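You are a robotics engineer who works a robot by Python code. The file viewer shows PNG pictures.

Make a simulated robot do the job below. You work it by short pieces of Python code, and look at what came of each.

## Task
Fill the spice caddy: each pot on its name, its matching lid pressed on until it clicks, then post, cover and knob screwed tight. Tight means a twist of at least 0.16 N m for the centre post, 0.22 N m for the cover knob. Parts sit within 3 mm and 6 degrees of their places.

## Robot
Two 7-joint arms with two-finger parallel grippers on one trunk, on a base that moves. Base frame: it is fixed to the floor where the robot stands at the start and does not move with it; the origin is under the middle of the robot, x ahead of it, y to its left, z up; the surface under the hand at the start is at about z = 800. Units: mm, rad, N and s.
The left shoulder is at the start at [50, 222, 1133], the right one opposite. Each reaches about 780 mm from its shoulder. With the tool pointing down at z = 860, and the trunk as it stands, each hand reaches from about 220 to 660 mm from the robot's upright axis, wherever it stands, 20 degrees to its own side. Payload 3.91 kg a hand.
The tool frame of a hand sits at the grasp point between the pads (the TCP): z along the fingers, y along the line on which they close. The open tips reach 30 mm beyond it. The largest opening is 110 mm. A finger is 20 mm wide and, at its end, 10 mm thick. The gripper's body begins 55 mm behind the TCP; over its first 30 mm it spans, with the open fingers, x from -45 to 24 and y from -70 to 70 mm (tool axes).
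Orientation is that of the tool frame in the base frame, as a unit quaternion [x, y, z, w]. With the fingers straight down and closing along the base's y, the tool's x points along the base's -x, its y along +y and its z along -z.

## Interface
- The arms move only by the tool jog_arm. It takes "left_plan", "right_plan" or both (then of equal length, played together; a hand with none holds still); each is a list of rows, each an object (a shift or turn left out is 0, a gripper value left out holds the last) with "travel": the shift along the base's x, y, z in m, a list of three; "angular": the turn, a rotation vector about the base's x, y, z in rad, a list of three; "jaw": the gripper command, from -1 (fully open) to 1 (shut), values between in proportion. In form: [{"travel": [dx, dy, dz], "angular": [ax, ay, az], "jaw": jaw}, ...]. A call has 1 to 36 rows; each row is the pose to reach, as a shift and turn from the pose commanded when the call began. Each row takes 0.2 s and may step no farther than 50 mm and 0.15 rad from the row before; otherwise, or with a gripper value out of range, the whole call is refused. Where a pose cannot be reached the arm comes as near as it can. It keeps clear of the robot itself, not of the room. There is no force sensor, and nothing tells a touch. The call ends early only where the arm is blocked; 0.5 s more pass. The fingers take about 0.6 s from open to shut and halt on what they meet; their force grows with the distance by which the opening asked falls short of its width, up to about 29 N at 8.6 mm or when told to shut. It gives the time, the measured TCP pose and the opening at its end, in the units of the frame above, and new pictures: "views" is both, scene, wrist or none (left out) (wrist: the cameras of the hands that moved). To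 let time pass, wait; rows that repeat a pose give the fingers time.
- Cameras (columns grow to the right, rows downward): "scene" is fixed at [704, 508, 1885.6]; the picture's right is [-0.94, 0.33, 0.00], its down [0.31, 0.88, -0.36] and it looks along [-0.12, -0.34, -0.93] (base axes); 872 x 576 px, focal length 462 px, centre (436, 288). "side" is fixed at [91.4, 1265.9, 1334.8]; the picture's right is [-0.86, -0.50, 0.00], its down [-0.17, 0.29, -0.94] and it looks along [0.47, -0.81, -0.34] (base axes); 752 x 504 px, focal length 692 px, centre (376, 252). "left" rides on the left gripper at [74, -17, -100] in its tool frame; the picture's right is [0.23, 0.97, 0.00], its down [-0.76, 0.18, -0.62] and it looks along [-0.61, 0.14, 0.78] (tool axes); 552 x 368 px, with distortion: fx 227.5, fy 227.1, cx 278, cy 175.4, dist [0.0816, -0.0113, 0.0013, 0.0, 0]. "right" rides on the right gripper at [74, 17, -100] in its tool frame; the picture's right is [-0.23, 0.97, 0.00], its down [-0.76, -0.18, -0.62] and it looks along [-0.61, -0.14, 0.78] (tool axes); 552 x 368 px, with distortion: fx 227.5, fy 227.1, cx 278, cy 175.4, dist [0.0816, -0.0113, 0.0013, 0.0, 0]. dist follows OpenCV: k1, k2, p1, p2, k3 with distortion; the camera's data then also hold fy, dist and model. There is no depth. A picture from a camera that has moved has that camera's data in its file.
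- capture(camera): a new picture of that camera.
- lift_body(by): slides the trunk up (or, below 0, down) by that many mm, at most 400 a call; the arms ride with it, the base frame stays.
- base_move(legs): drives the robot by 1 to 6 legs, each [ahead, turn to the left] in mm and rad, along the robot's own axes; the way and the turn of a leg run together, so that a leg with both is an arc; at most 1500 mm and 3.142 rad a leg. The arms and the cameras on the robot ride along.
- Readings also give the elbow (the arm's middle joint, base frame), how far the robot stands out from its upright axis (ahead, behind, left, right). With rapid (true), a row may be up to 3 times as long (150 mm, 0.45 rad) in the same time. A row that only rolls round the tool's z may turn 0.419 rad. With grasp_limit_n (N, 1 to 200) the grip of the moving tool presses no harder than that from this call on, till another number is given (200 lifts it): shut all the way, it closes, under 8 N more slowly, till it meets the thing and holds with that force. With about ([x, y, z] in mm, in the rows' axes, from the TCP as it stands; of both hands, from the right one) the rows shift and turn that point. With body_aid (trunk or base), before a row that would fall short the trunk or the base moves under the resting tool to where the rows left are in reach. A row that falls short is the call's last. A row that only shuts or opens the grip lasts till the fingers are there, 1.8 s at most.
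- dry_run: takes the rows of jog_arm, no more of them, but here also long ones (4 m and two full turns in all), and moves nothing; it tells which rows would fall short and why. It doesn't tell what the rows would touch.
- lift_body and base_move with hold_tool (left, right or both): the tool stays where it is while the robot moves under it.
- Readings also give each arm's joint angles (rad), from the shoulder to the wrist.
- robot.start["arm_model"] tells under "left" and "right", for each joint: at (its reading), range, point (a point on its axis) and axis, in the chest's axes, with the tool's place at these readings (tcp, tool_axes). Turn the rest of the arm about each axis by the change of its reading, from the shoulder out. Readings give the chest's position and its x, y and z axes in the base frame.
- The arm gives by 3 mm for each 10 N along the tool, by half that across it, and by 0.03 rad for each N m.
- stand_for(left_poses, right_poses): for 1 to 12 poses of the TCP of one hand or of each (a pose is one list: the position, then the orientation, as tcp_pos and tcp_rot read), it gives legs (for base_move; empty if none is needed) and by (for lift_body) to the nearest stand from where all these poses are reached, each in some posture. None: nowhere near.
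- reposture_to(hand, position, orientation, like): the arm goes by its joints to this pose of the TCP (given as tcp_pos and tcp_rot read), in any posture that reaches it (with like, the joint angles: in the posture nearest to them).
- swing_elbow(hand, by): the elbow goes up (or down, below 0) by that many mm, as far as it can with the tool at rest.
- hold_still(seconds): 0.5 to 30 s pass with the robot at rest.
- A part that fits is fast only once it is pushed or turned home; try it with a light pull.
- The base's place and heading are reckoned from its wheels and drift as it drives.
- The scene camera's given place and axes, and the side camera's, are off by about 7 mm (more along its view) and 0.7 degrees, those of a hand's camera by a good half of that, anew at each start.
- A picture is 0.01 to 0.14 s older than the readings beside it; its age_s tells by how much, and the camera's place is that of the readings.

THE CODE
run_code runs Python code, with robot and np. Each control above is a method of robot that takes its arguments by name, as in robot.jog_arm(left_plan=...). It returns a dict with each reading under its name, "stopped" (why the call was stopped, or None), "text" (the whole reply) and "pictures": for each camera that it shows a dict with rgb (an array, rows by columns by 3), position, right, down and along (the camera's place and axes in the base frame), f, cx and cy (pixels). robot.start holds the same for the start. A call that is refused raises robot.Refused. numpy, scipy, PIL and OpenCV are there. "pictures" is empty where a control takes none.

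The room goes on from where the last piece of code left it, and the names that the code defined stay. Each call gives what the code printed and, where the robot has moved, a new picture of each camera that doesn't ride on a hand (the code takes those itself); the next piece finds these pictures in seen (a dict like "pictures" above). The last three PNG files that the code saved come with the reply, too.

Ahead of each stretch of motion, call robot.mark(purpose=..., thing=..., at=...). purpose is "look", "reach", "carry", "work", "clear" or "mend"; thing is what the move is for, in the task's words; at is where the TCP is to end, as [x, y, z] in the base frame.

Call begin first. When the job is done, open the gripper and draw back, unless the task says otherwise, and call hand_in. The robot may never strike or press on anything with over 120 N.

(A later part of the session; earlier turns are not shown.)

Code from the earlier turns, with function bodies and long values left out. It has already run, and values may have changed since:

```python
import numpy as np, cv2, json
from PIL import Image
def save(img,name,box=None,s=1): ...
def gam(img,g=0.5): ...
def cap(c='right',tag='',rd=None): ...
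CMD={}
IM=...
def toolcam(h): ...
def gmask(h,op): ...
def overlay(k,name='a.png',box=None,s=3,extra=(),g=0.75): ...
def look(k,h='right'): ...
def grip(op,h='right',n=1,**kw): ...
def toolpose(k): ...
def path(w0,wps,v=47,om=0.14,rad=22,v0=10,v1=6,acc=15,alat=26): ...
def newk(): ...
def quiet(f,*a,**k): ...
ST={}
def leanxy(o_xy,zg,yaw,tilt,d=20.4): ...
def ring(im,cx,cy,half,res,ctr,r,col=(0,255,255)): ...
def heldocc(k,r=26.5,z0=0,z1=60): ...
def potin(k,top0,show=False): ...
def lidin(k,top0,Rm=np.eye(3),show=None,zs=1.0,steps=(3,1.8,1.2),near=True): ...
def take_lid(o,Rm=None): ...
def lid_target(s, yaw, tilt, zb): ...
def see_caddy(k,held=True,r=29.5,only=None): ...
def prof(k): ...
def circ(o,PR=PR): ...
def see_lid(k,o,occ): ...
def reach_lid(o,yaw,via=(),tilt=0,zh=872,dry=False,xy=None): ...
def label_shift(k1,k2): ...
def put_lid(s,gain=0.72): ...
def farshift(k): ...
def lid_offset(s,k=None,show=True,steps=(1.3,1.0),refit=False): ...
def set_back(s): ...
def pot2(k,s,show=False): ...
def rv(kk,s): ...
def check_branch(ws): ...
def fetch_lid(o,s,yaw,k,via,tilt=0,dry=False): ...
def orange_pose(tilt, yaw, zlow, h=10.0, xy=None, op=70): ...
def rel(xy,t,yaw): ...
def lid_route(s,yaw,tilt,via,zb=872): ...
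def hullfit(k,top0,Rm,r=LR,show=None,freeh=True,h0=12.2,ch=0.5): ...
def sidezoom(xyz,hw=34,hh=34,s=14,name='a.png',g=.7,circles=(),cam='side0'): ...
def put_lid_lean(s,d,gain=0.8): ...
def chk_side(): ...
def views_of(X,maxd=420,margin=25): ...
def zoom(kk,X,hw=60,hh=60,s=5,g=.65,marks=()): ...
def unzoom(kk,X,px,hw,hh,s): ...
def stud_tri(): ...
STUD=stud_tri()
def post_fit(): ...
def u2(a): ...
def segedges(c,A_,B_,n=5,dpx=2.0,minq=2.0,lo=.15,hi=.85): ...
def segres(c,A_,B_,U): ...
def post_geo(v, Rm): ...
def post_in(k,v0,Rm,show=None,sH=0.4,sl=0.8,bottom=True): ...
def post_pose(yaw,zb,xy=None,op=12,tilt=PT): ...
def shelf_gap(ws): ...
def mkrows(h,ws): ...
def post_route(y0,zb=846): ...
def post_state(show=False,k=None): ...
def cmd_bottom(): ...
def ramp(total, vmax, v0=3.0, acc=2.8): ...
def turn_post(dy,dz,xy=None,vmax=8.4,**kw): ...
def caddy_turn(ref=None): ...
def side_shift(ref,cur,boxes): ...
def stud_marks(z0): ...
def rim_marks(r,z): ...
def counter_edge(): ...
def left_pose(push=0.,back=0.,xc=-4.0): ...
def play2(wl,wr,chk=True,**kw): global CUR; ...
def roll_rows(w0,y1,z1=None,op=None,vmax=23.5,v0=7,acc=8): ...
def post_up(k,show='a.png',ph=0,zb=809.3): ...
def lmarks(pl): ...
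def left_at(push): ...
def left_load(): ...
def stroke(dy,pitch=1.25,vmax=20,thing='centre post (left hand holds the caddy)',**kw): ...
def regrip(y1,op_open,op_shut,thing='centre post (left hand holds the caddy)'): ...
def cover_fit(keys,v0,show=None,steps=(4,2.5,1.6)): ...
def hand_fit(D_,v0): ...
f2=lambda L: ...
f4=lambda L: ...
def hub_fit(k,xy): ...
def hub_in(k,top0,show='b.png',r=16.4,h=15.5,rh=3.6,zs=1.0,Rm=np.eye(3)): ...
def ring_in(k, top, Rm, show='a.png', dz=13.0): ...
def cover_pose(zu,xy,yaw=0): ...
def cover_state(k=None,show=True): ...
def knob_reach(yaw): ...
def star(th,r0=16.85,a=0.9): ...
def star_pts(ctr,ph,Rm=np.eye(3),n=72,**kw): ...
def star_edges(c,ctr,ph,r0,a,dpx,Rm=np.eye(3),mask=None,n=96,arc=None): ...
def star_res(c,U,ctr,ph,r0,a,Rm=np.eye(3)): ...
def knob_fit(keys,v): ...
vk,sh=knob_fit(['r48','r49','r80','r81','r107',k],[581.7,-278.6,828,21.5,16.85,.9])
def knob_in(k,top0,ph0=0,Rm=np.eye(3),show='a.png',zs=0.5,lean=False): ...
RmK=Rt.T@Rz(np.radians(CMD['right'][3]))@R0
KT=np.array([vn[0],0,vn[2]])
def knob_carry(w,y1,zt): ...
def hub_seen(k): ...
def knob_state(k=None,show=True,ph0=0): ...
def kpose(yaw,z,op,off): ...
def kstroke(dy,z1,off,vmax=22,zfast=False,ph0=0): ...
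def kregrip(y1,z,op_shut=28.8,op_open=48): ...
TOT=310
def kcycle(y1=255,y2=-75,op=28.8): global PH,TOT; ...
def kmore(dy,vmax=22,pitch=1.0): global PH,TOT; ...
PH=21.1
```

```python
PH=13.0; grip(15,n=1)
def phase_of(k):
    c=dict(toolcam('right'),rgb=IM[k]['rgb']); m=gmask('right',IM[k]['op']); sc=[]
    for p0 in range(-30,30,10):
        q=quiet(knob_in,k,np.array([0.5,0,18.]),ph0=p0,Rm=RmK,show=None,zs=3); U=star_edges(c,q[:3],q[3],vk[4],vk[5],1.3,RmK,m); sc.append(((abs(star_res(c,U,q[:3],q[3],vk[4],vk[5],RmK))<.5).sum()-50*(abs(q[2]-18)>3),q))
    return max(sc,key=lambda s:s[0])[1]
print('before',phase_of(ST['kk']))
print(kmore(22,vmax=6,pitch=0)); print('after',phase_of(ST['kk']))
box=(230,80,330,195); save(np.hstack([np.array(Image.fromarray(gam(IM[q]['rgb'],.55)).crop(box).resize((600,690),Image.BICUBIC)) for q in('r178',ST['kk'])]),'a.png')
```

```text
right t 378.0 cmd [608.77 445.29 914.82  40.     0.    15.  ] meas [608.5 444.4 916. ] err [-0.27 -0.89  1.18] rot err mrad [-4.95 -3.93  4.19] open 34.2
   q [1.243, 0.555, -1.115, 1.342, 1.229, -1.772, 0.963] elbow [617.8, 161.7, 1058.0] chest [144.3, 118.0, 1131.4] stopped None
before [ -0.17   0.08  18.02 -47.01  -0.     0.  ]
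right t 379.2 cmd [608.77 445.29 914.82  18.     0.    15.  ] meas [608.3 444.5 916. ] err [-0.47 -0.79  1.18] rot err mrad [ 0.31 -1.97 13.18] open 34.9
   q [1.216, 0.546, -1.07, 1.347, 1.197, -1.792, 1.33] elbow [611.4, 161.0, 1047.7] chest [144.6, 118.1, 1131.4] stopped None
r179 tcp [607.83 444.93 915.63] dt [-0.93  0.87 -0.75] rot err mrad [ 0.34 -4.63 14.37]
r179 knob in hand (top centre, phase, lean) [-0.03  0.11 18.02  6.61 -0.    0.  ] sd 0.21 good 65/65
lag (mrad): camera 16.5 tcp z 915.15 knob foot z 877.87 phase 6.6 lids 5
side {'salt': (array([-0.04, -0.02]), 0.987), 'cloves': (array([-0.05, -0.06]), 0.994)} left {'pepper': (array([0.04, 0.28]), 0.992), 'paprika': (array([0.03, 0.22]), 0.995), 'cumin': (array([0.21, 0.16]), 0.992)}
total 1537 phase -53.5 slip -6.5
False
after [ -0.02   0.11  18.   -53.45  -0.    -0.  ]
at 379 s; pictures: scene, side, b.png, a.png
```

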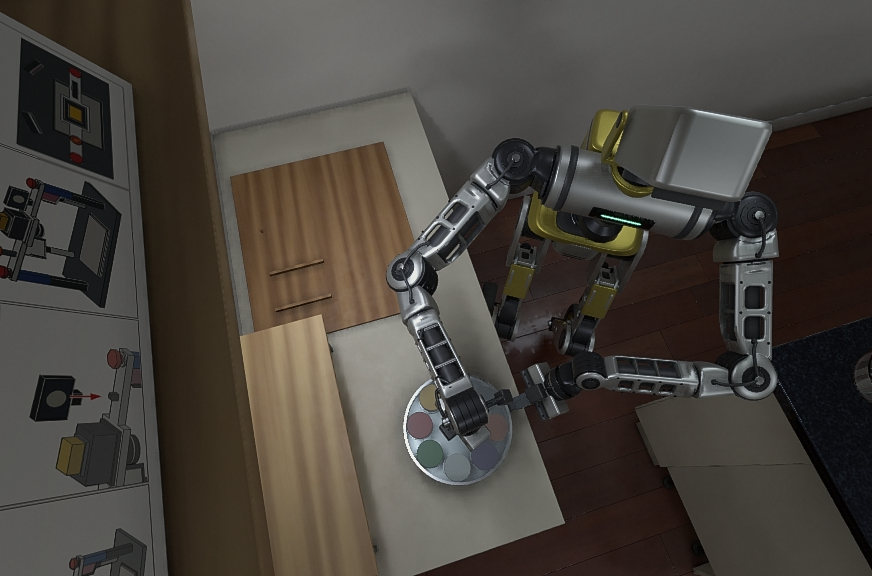

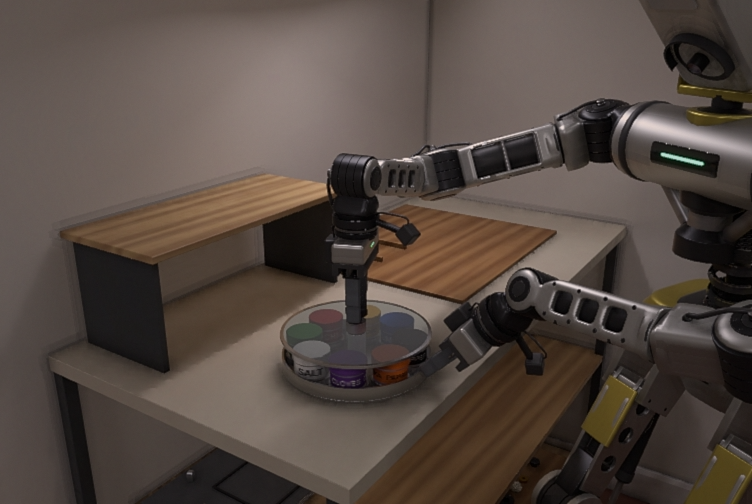

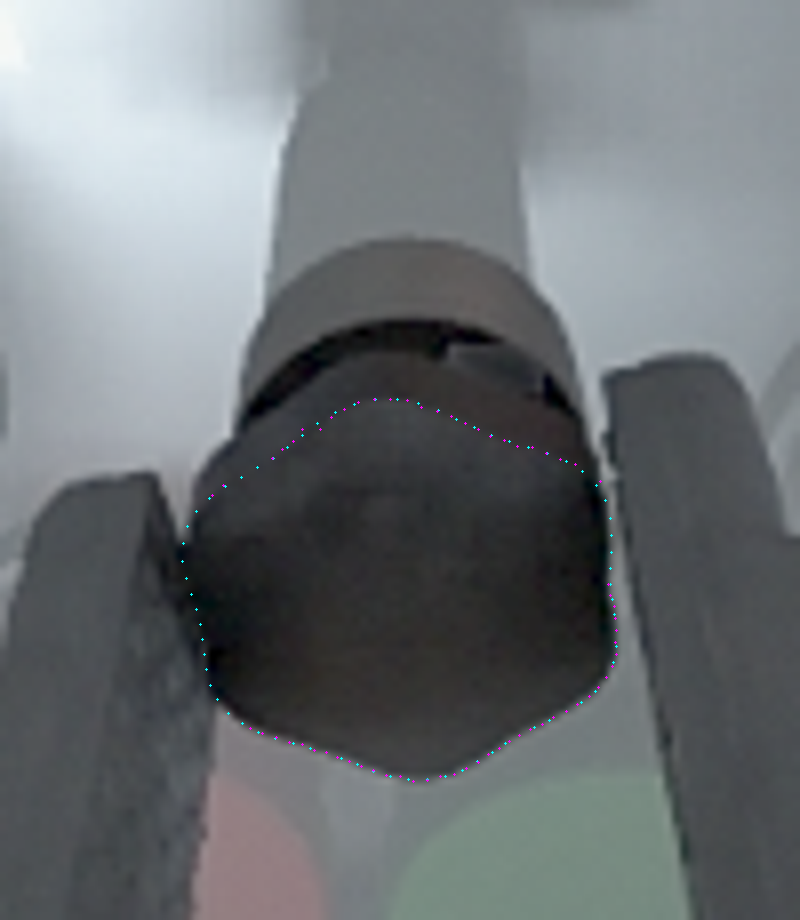

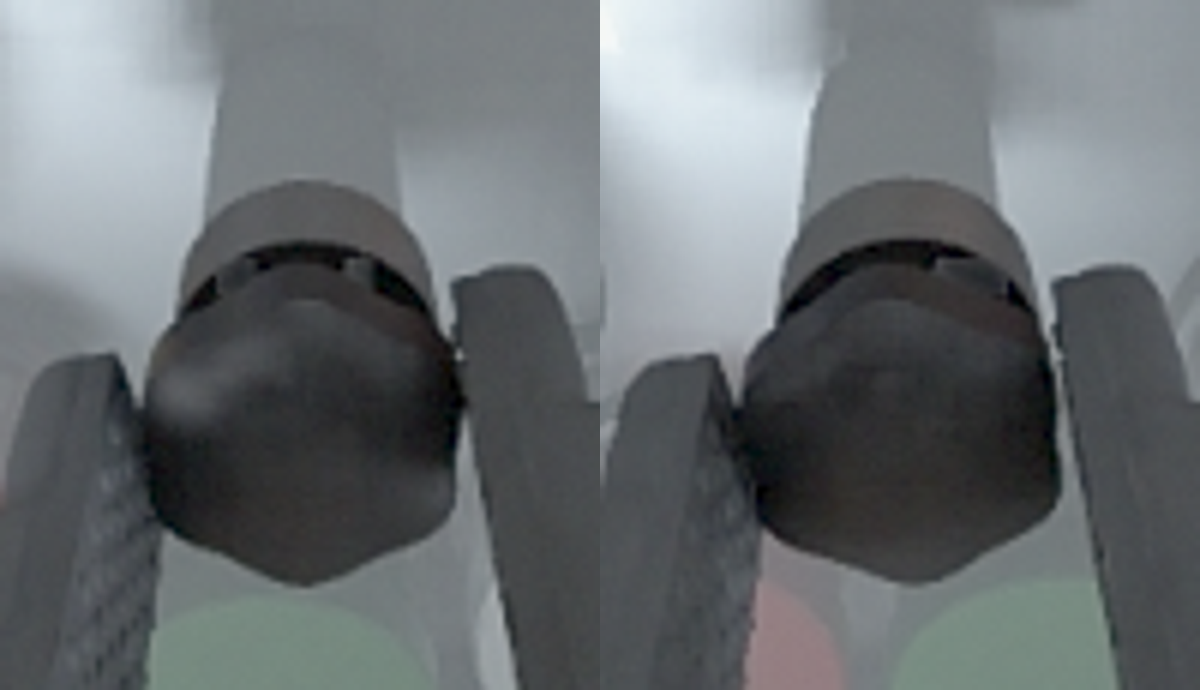

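```python
w=CMD['right'].copy(); o=w.copy(); o[5]=62; o[2]=915.6
end=np.array([598.,385,985,18,0,80])
wr=[o,o]+path(o,[[o[0],o[1],968,18,0,66],end],rad=[22,10],v=30,acc=10,v0=8,v1=4)
l0=left_at(-1.0); l1=left_at(-30); l2=left_at(-105); l2[5]=80
wl=[CMD['left'].copy()]+path(CMD['left'],[l1,l2],rad=[10,10],v=22,acc=7,v0=4,v1=4)
print(len(wl),len(wr),l2)
robot.mark(purpose='clear',thing='cover knob and caddy',at=[float(x) for x in end[:3]])
ok=play2(wl,wr); print(ok)
if ok:
    k=newk(); look(k); see_caddy(k,held=False)
    overlay(k,'a.png',(0,0,552,260),2); pl=cap('left'); save(np.array(Image.fromarray(gam(pl['rgb'],.7)).crop((120,60,440,240)).resize((1280,720),Image.BICUBIC)),'b.png')
    s_=cap('side'); save(np.array(Image.fromarray(gam(s_['rgb'],.7)).crop((270,290,445,410)).resize((1225,840),Image.BICUBIC)),'c.png')
```

```text
9 9 [393.36 440.14 919.33   1.5   45.    80.  ]
left t 381.9 cmd [393.36 440.14 919.33   1.5   45.    80.  ] meas [392.6 440.  919.3] err [-0.76 -0.14 -0.03] rot err mrad [ 2.71 -3.07 -1.26] open 80.4
   q [1.264, 0.597, -1.536, 2.129, -2.354, 0.949, -2.409] elbow [2.5, 572.6, 1057.6] chest [144.6, 118.3, 1131.6] stopped None
right t 381.9 cmd [598. 385. 985.  18.   0.  80.] meas [595.5 385.6 985.8] err [-2.5  0.6  0.8] rot err mrad [-2.29  1.66  1.02] open 79.6
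   q [1.431, 0.775, -1.23, 1.644, 1.489, -1.819, 1.499] elbow [646.1, 109.0, 1109.7] chest [144.6, 118.3, 1131.6] stopped None
True
r180 tcp [595.55 385.83 985.57] dt [ 0.09  0.45 -0.47] rot err mrad [0.18 0.93 2.49]
r180 on_turmeric d [ 0.22 -0.27] r 28.35 sd 0.18 n 39/39 
r180 on_chilli d [0.61 0.46] r 28.32 sd 0.17 n 39/39 
r180 on_cardamom d [0.62 0.02] r 28.35 sd 0.20 n 21/21 
r180 on_salt d [1.71 0.44] r 28.35 sd 0.40 n 16/16 DROPPED
r180 on_cloves d [0.13 0.35] r 28.32 sd 0.29 n 39/40 
r180 on_paprika d [ 0.24 -0.41] r 28.36 sd 0.19 n 26/26 
r180 on_pepper d [0.42 0.14] r 28.35 sd 0.13 n 27/27 
r180 on_cumin d [-0.37  0.07] r 28.41 sd 0.38 n 34/36 
pose corr [ 0.06 -0.09  0.08  0.03 -0.01 -0.  ]
at 382 s; pictures: scene, side, a.png, b.png, c.png
```

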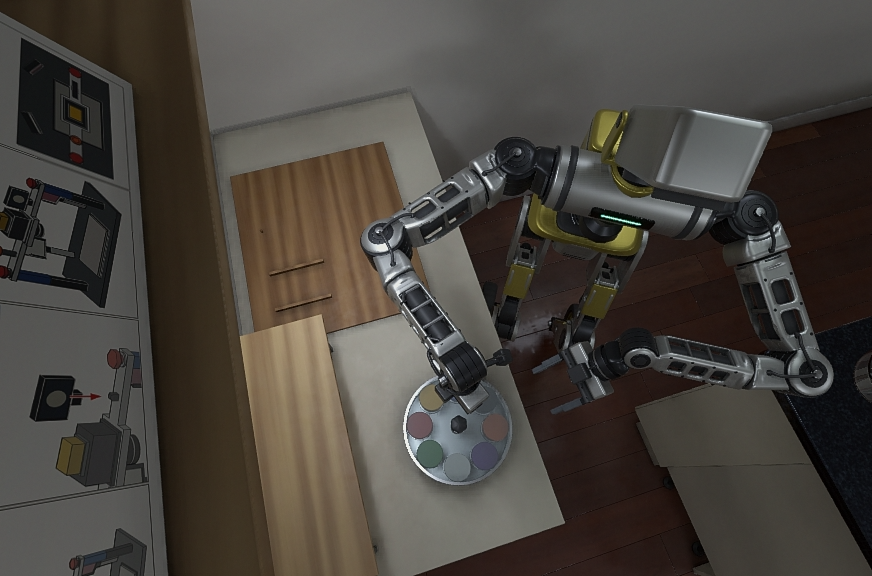

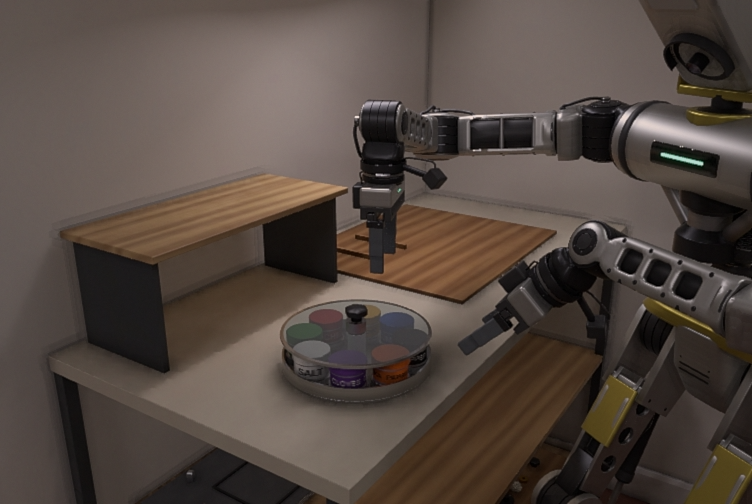

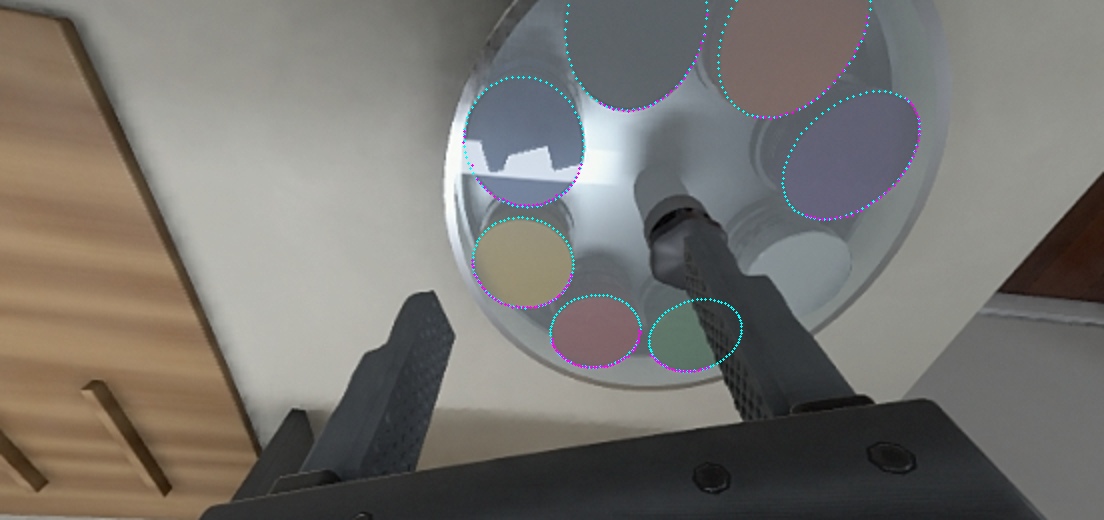

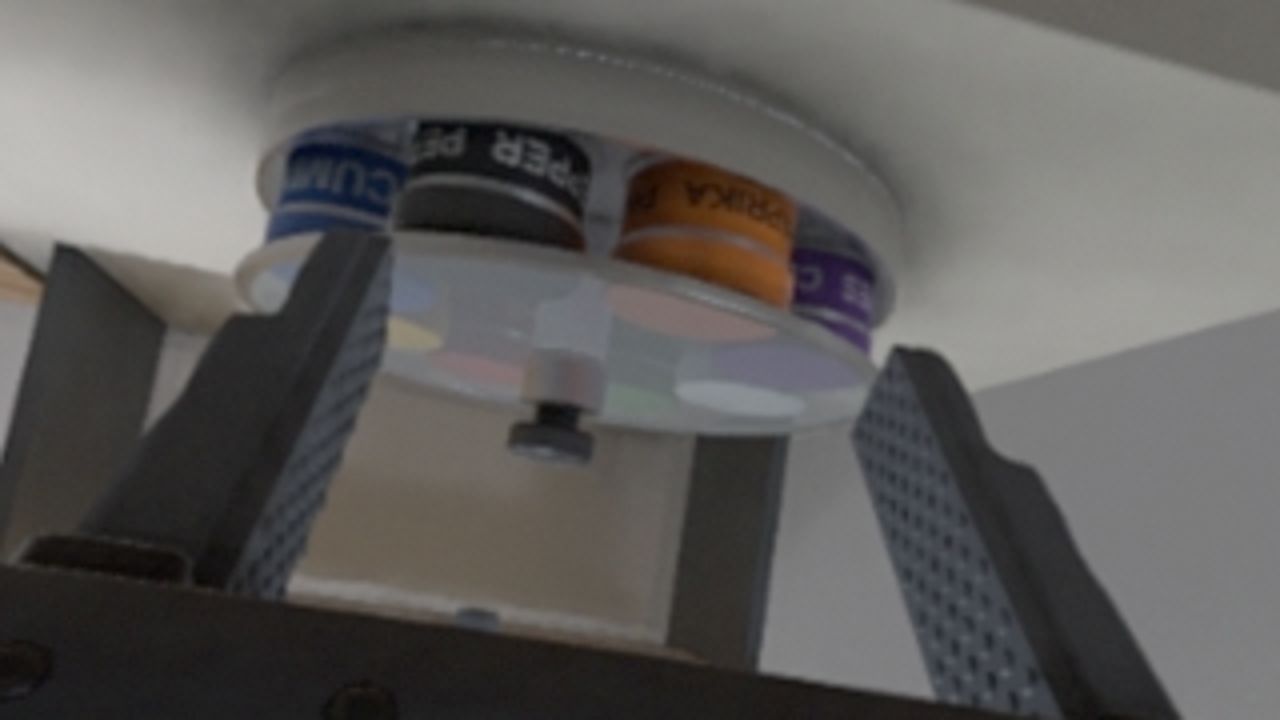

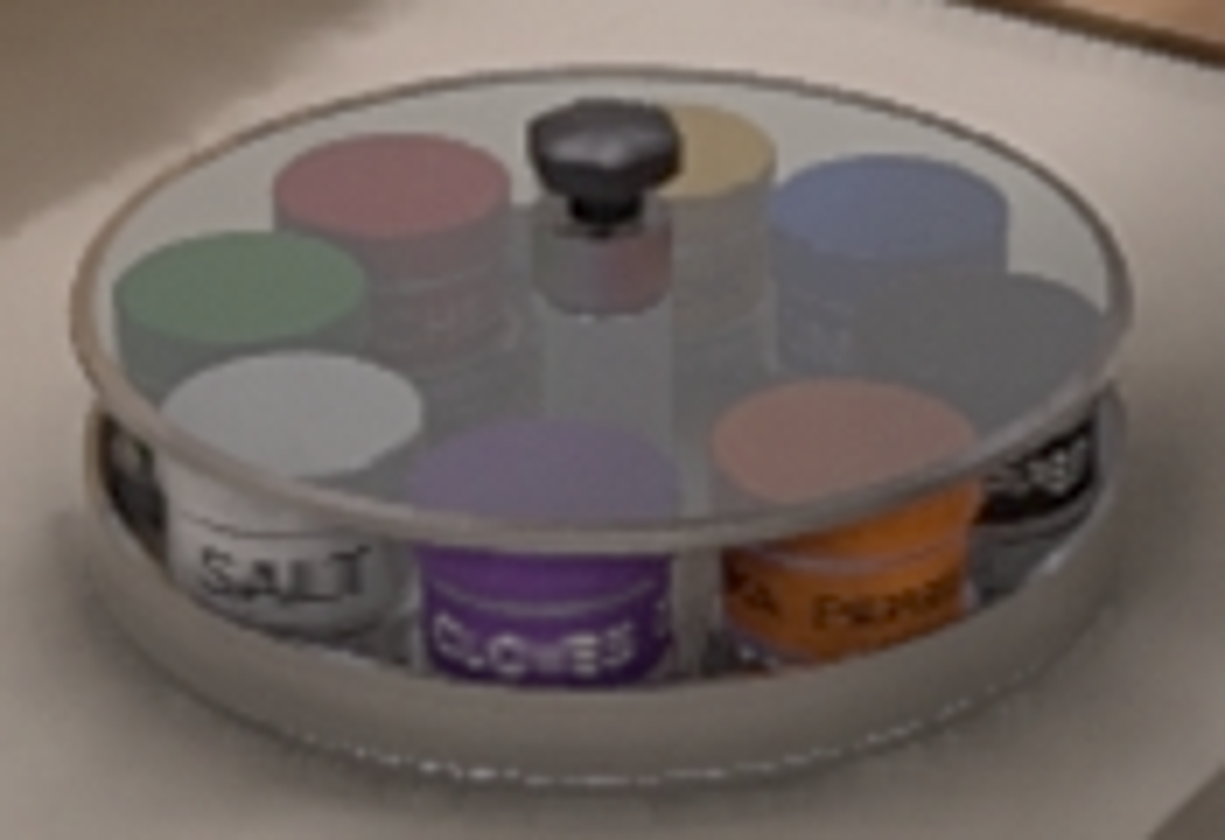

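```python
from PIL import Image
for cam in ["scene","side","left"]:
    r = robot.capture(camera=cam)
    p = r["pictures"][cam]
    im = Image.fromarray(np.asarray(p["rgb"]).astype(np.uint8))
    im = im.resize((im.width*2, im.height*2), Image.LANCZOS)
    im.save(f"final_{cam}.png")
print(r["text"][:1500])
```

```text
taken
at 382 s; pictures: final_scene.png, final_side.png, final_left.png
```

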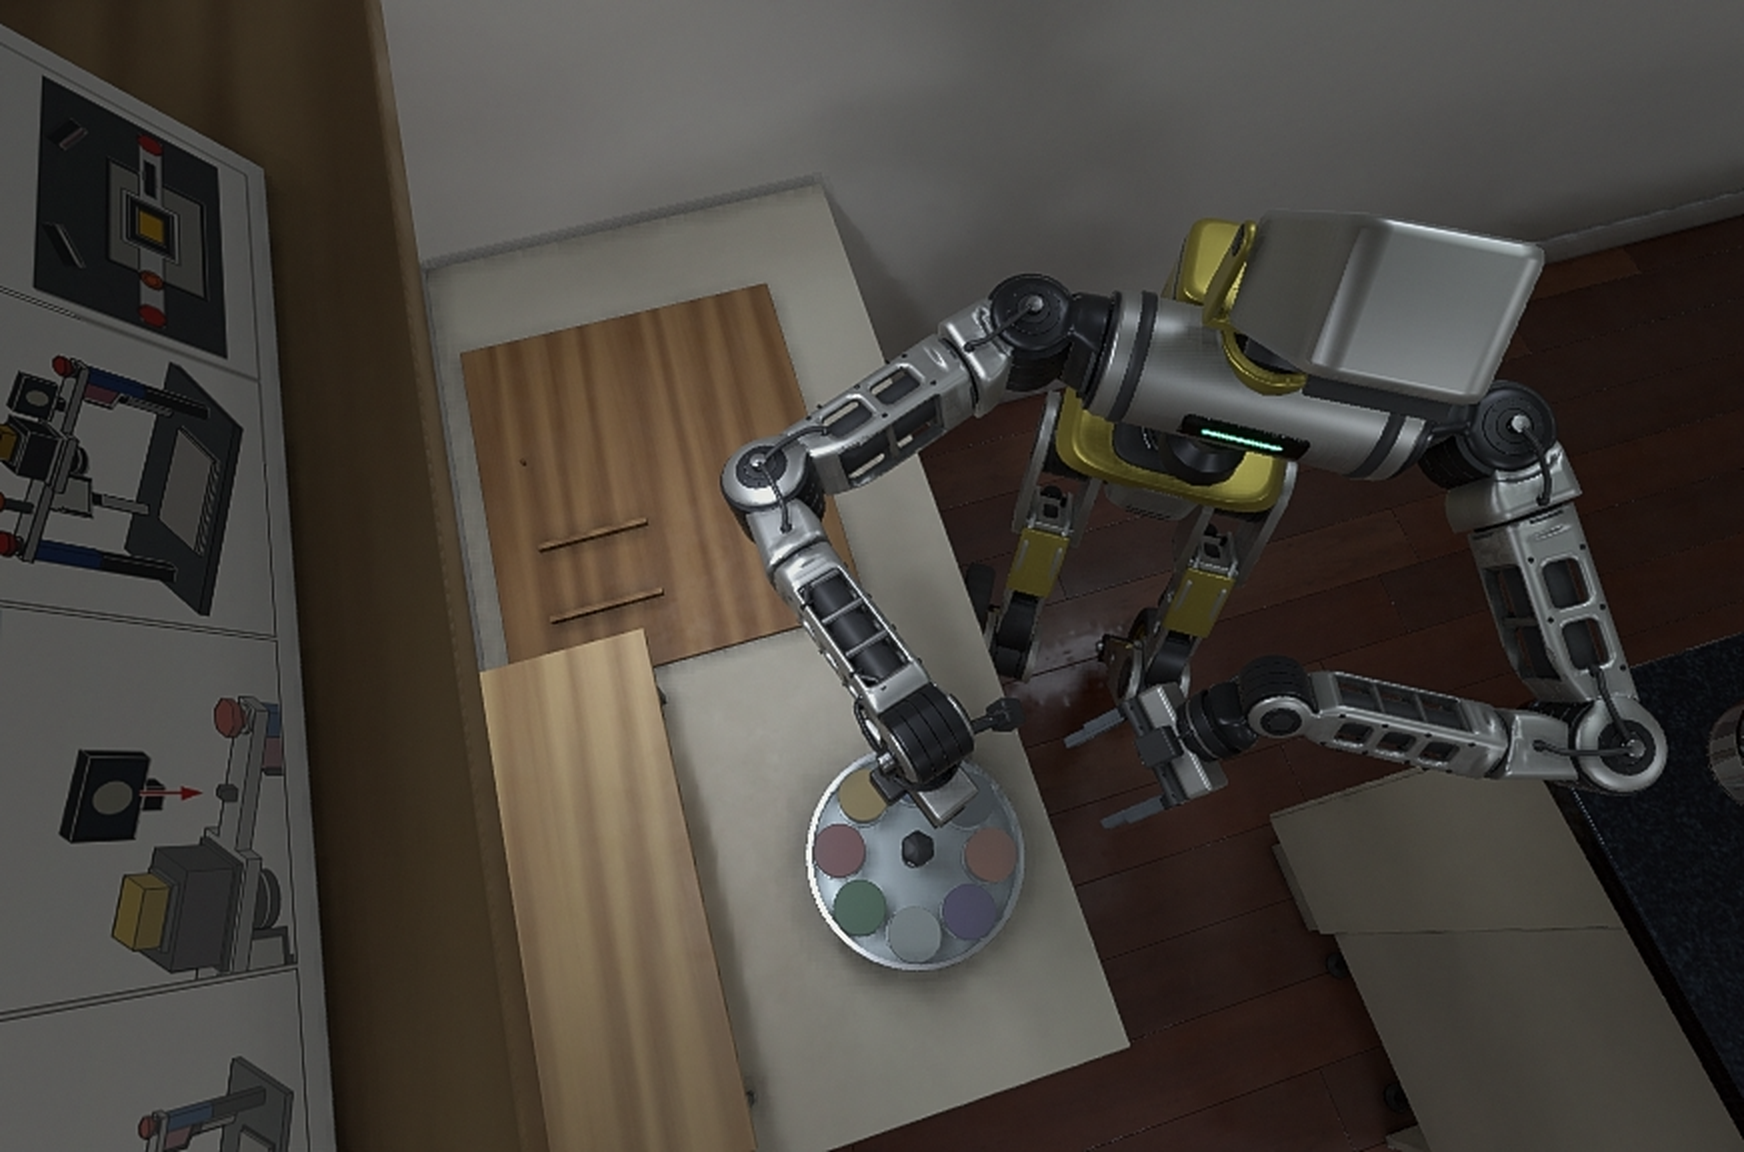

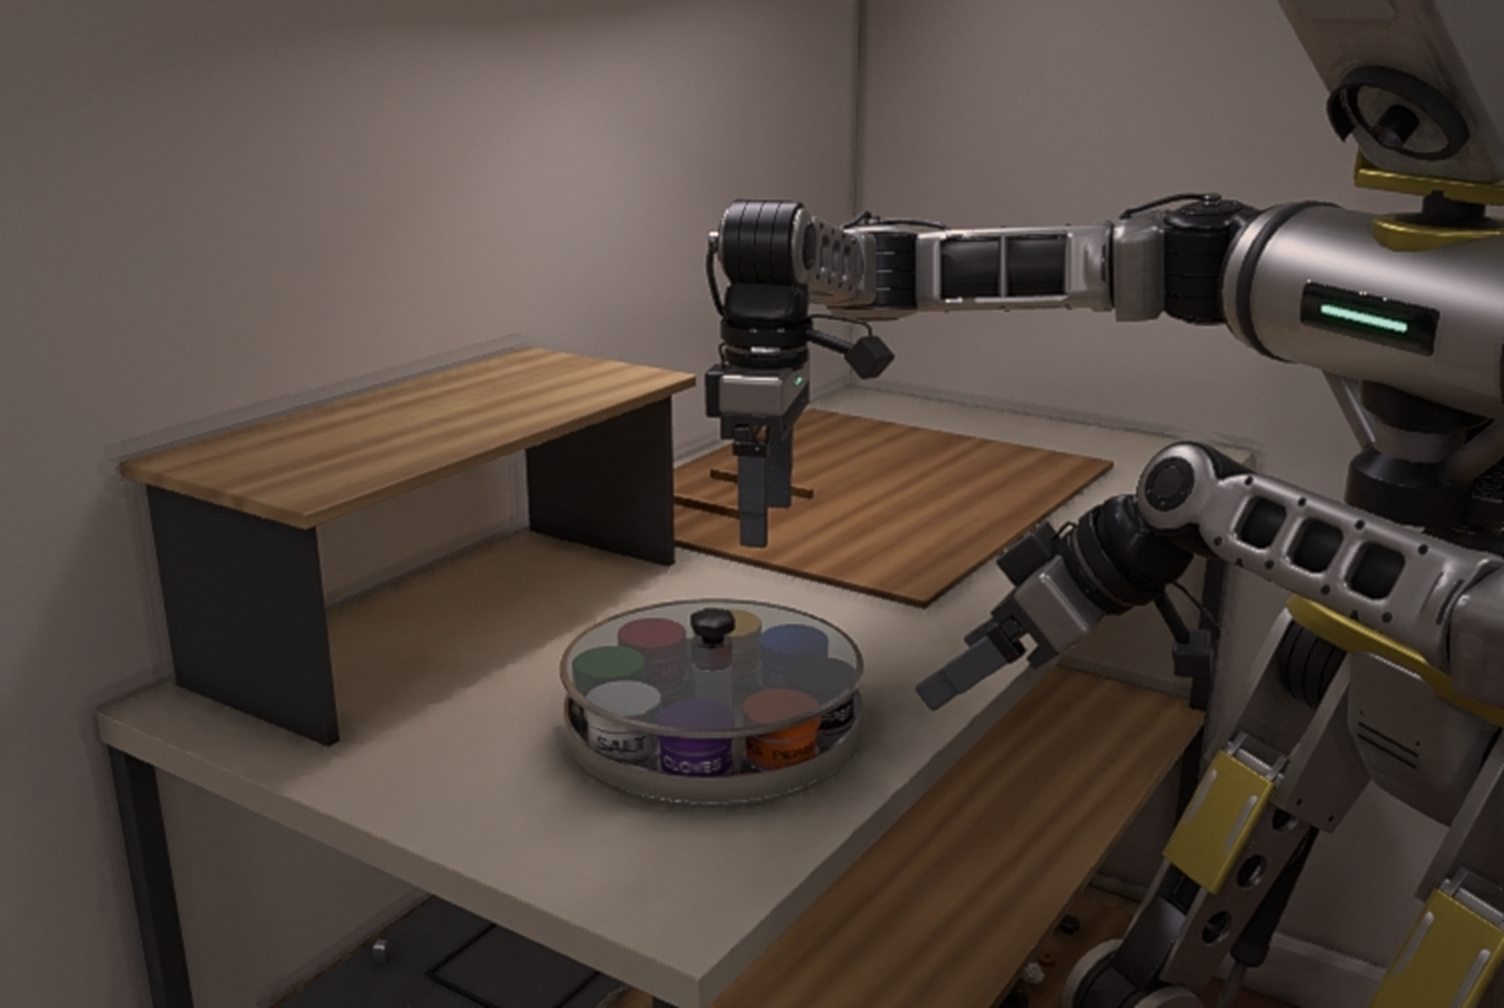

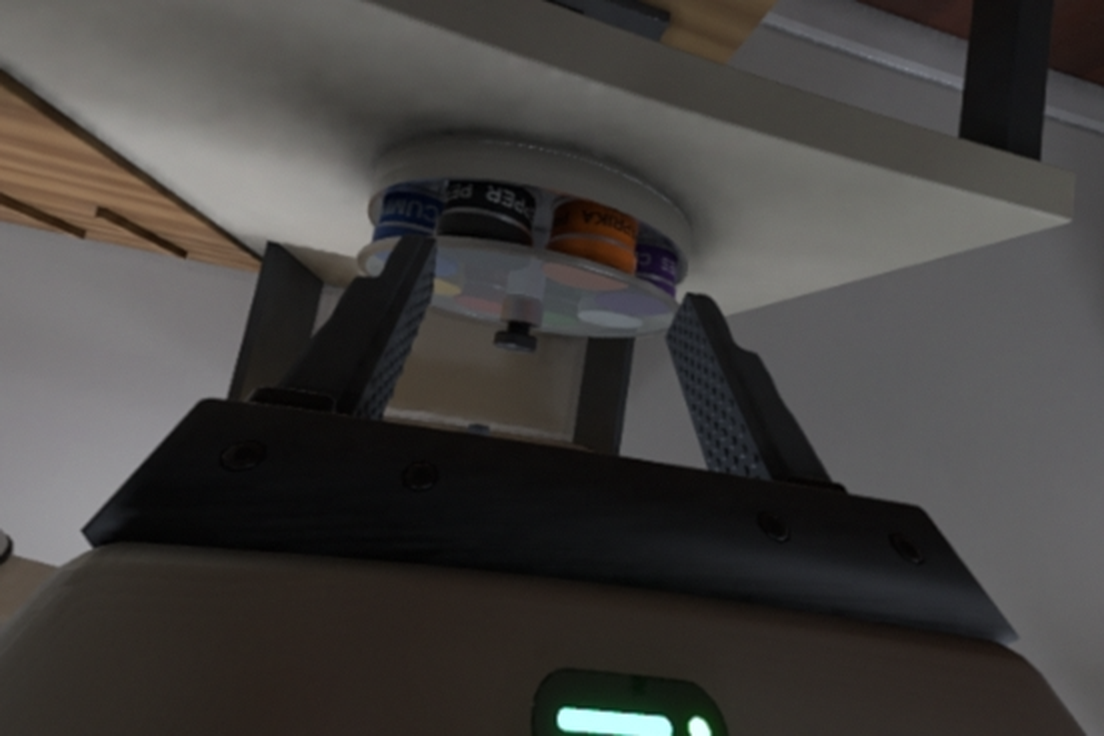

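Request:
hand_in()

```text
Handed in.
```

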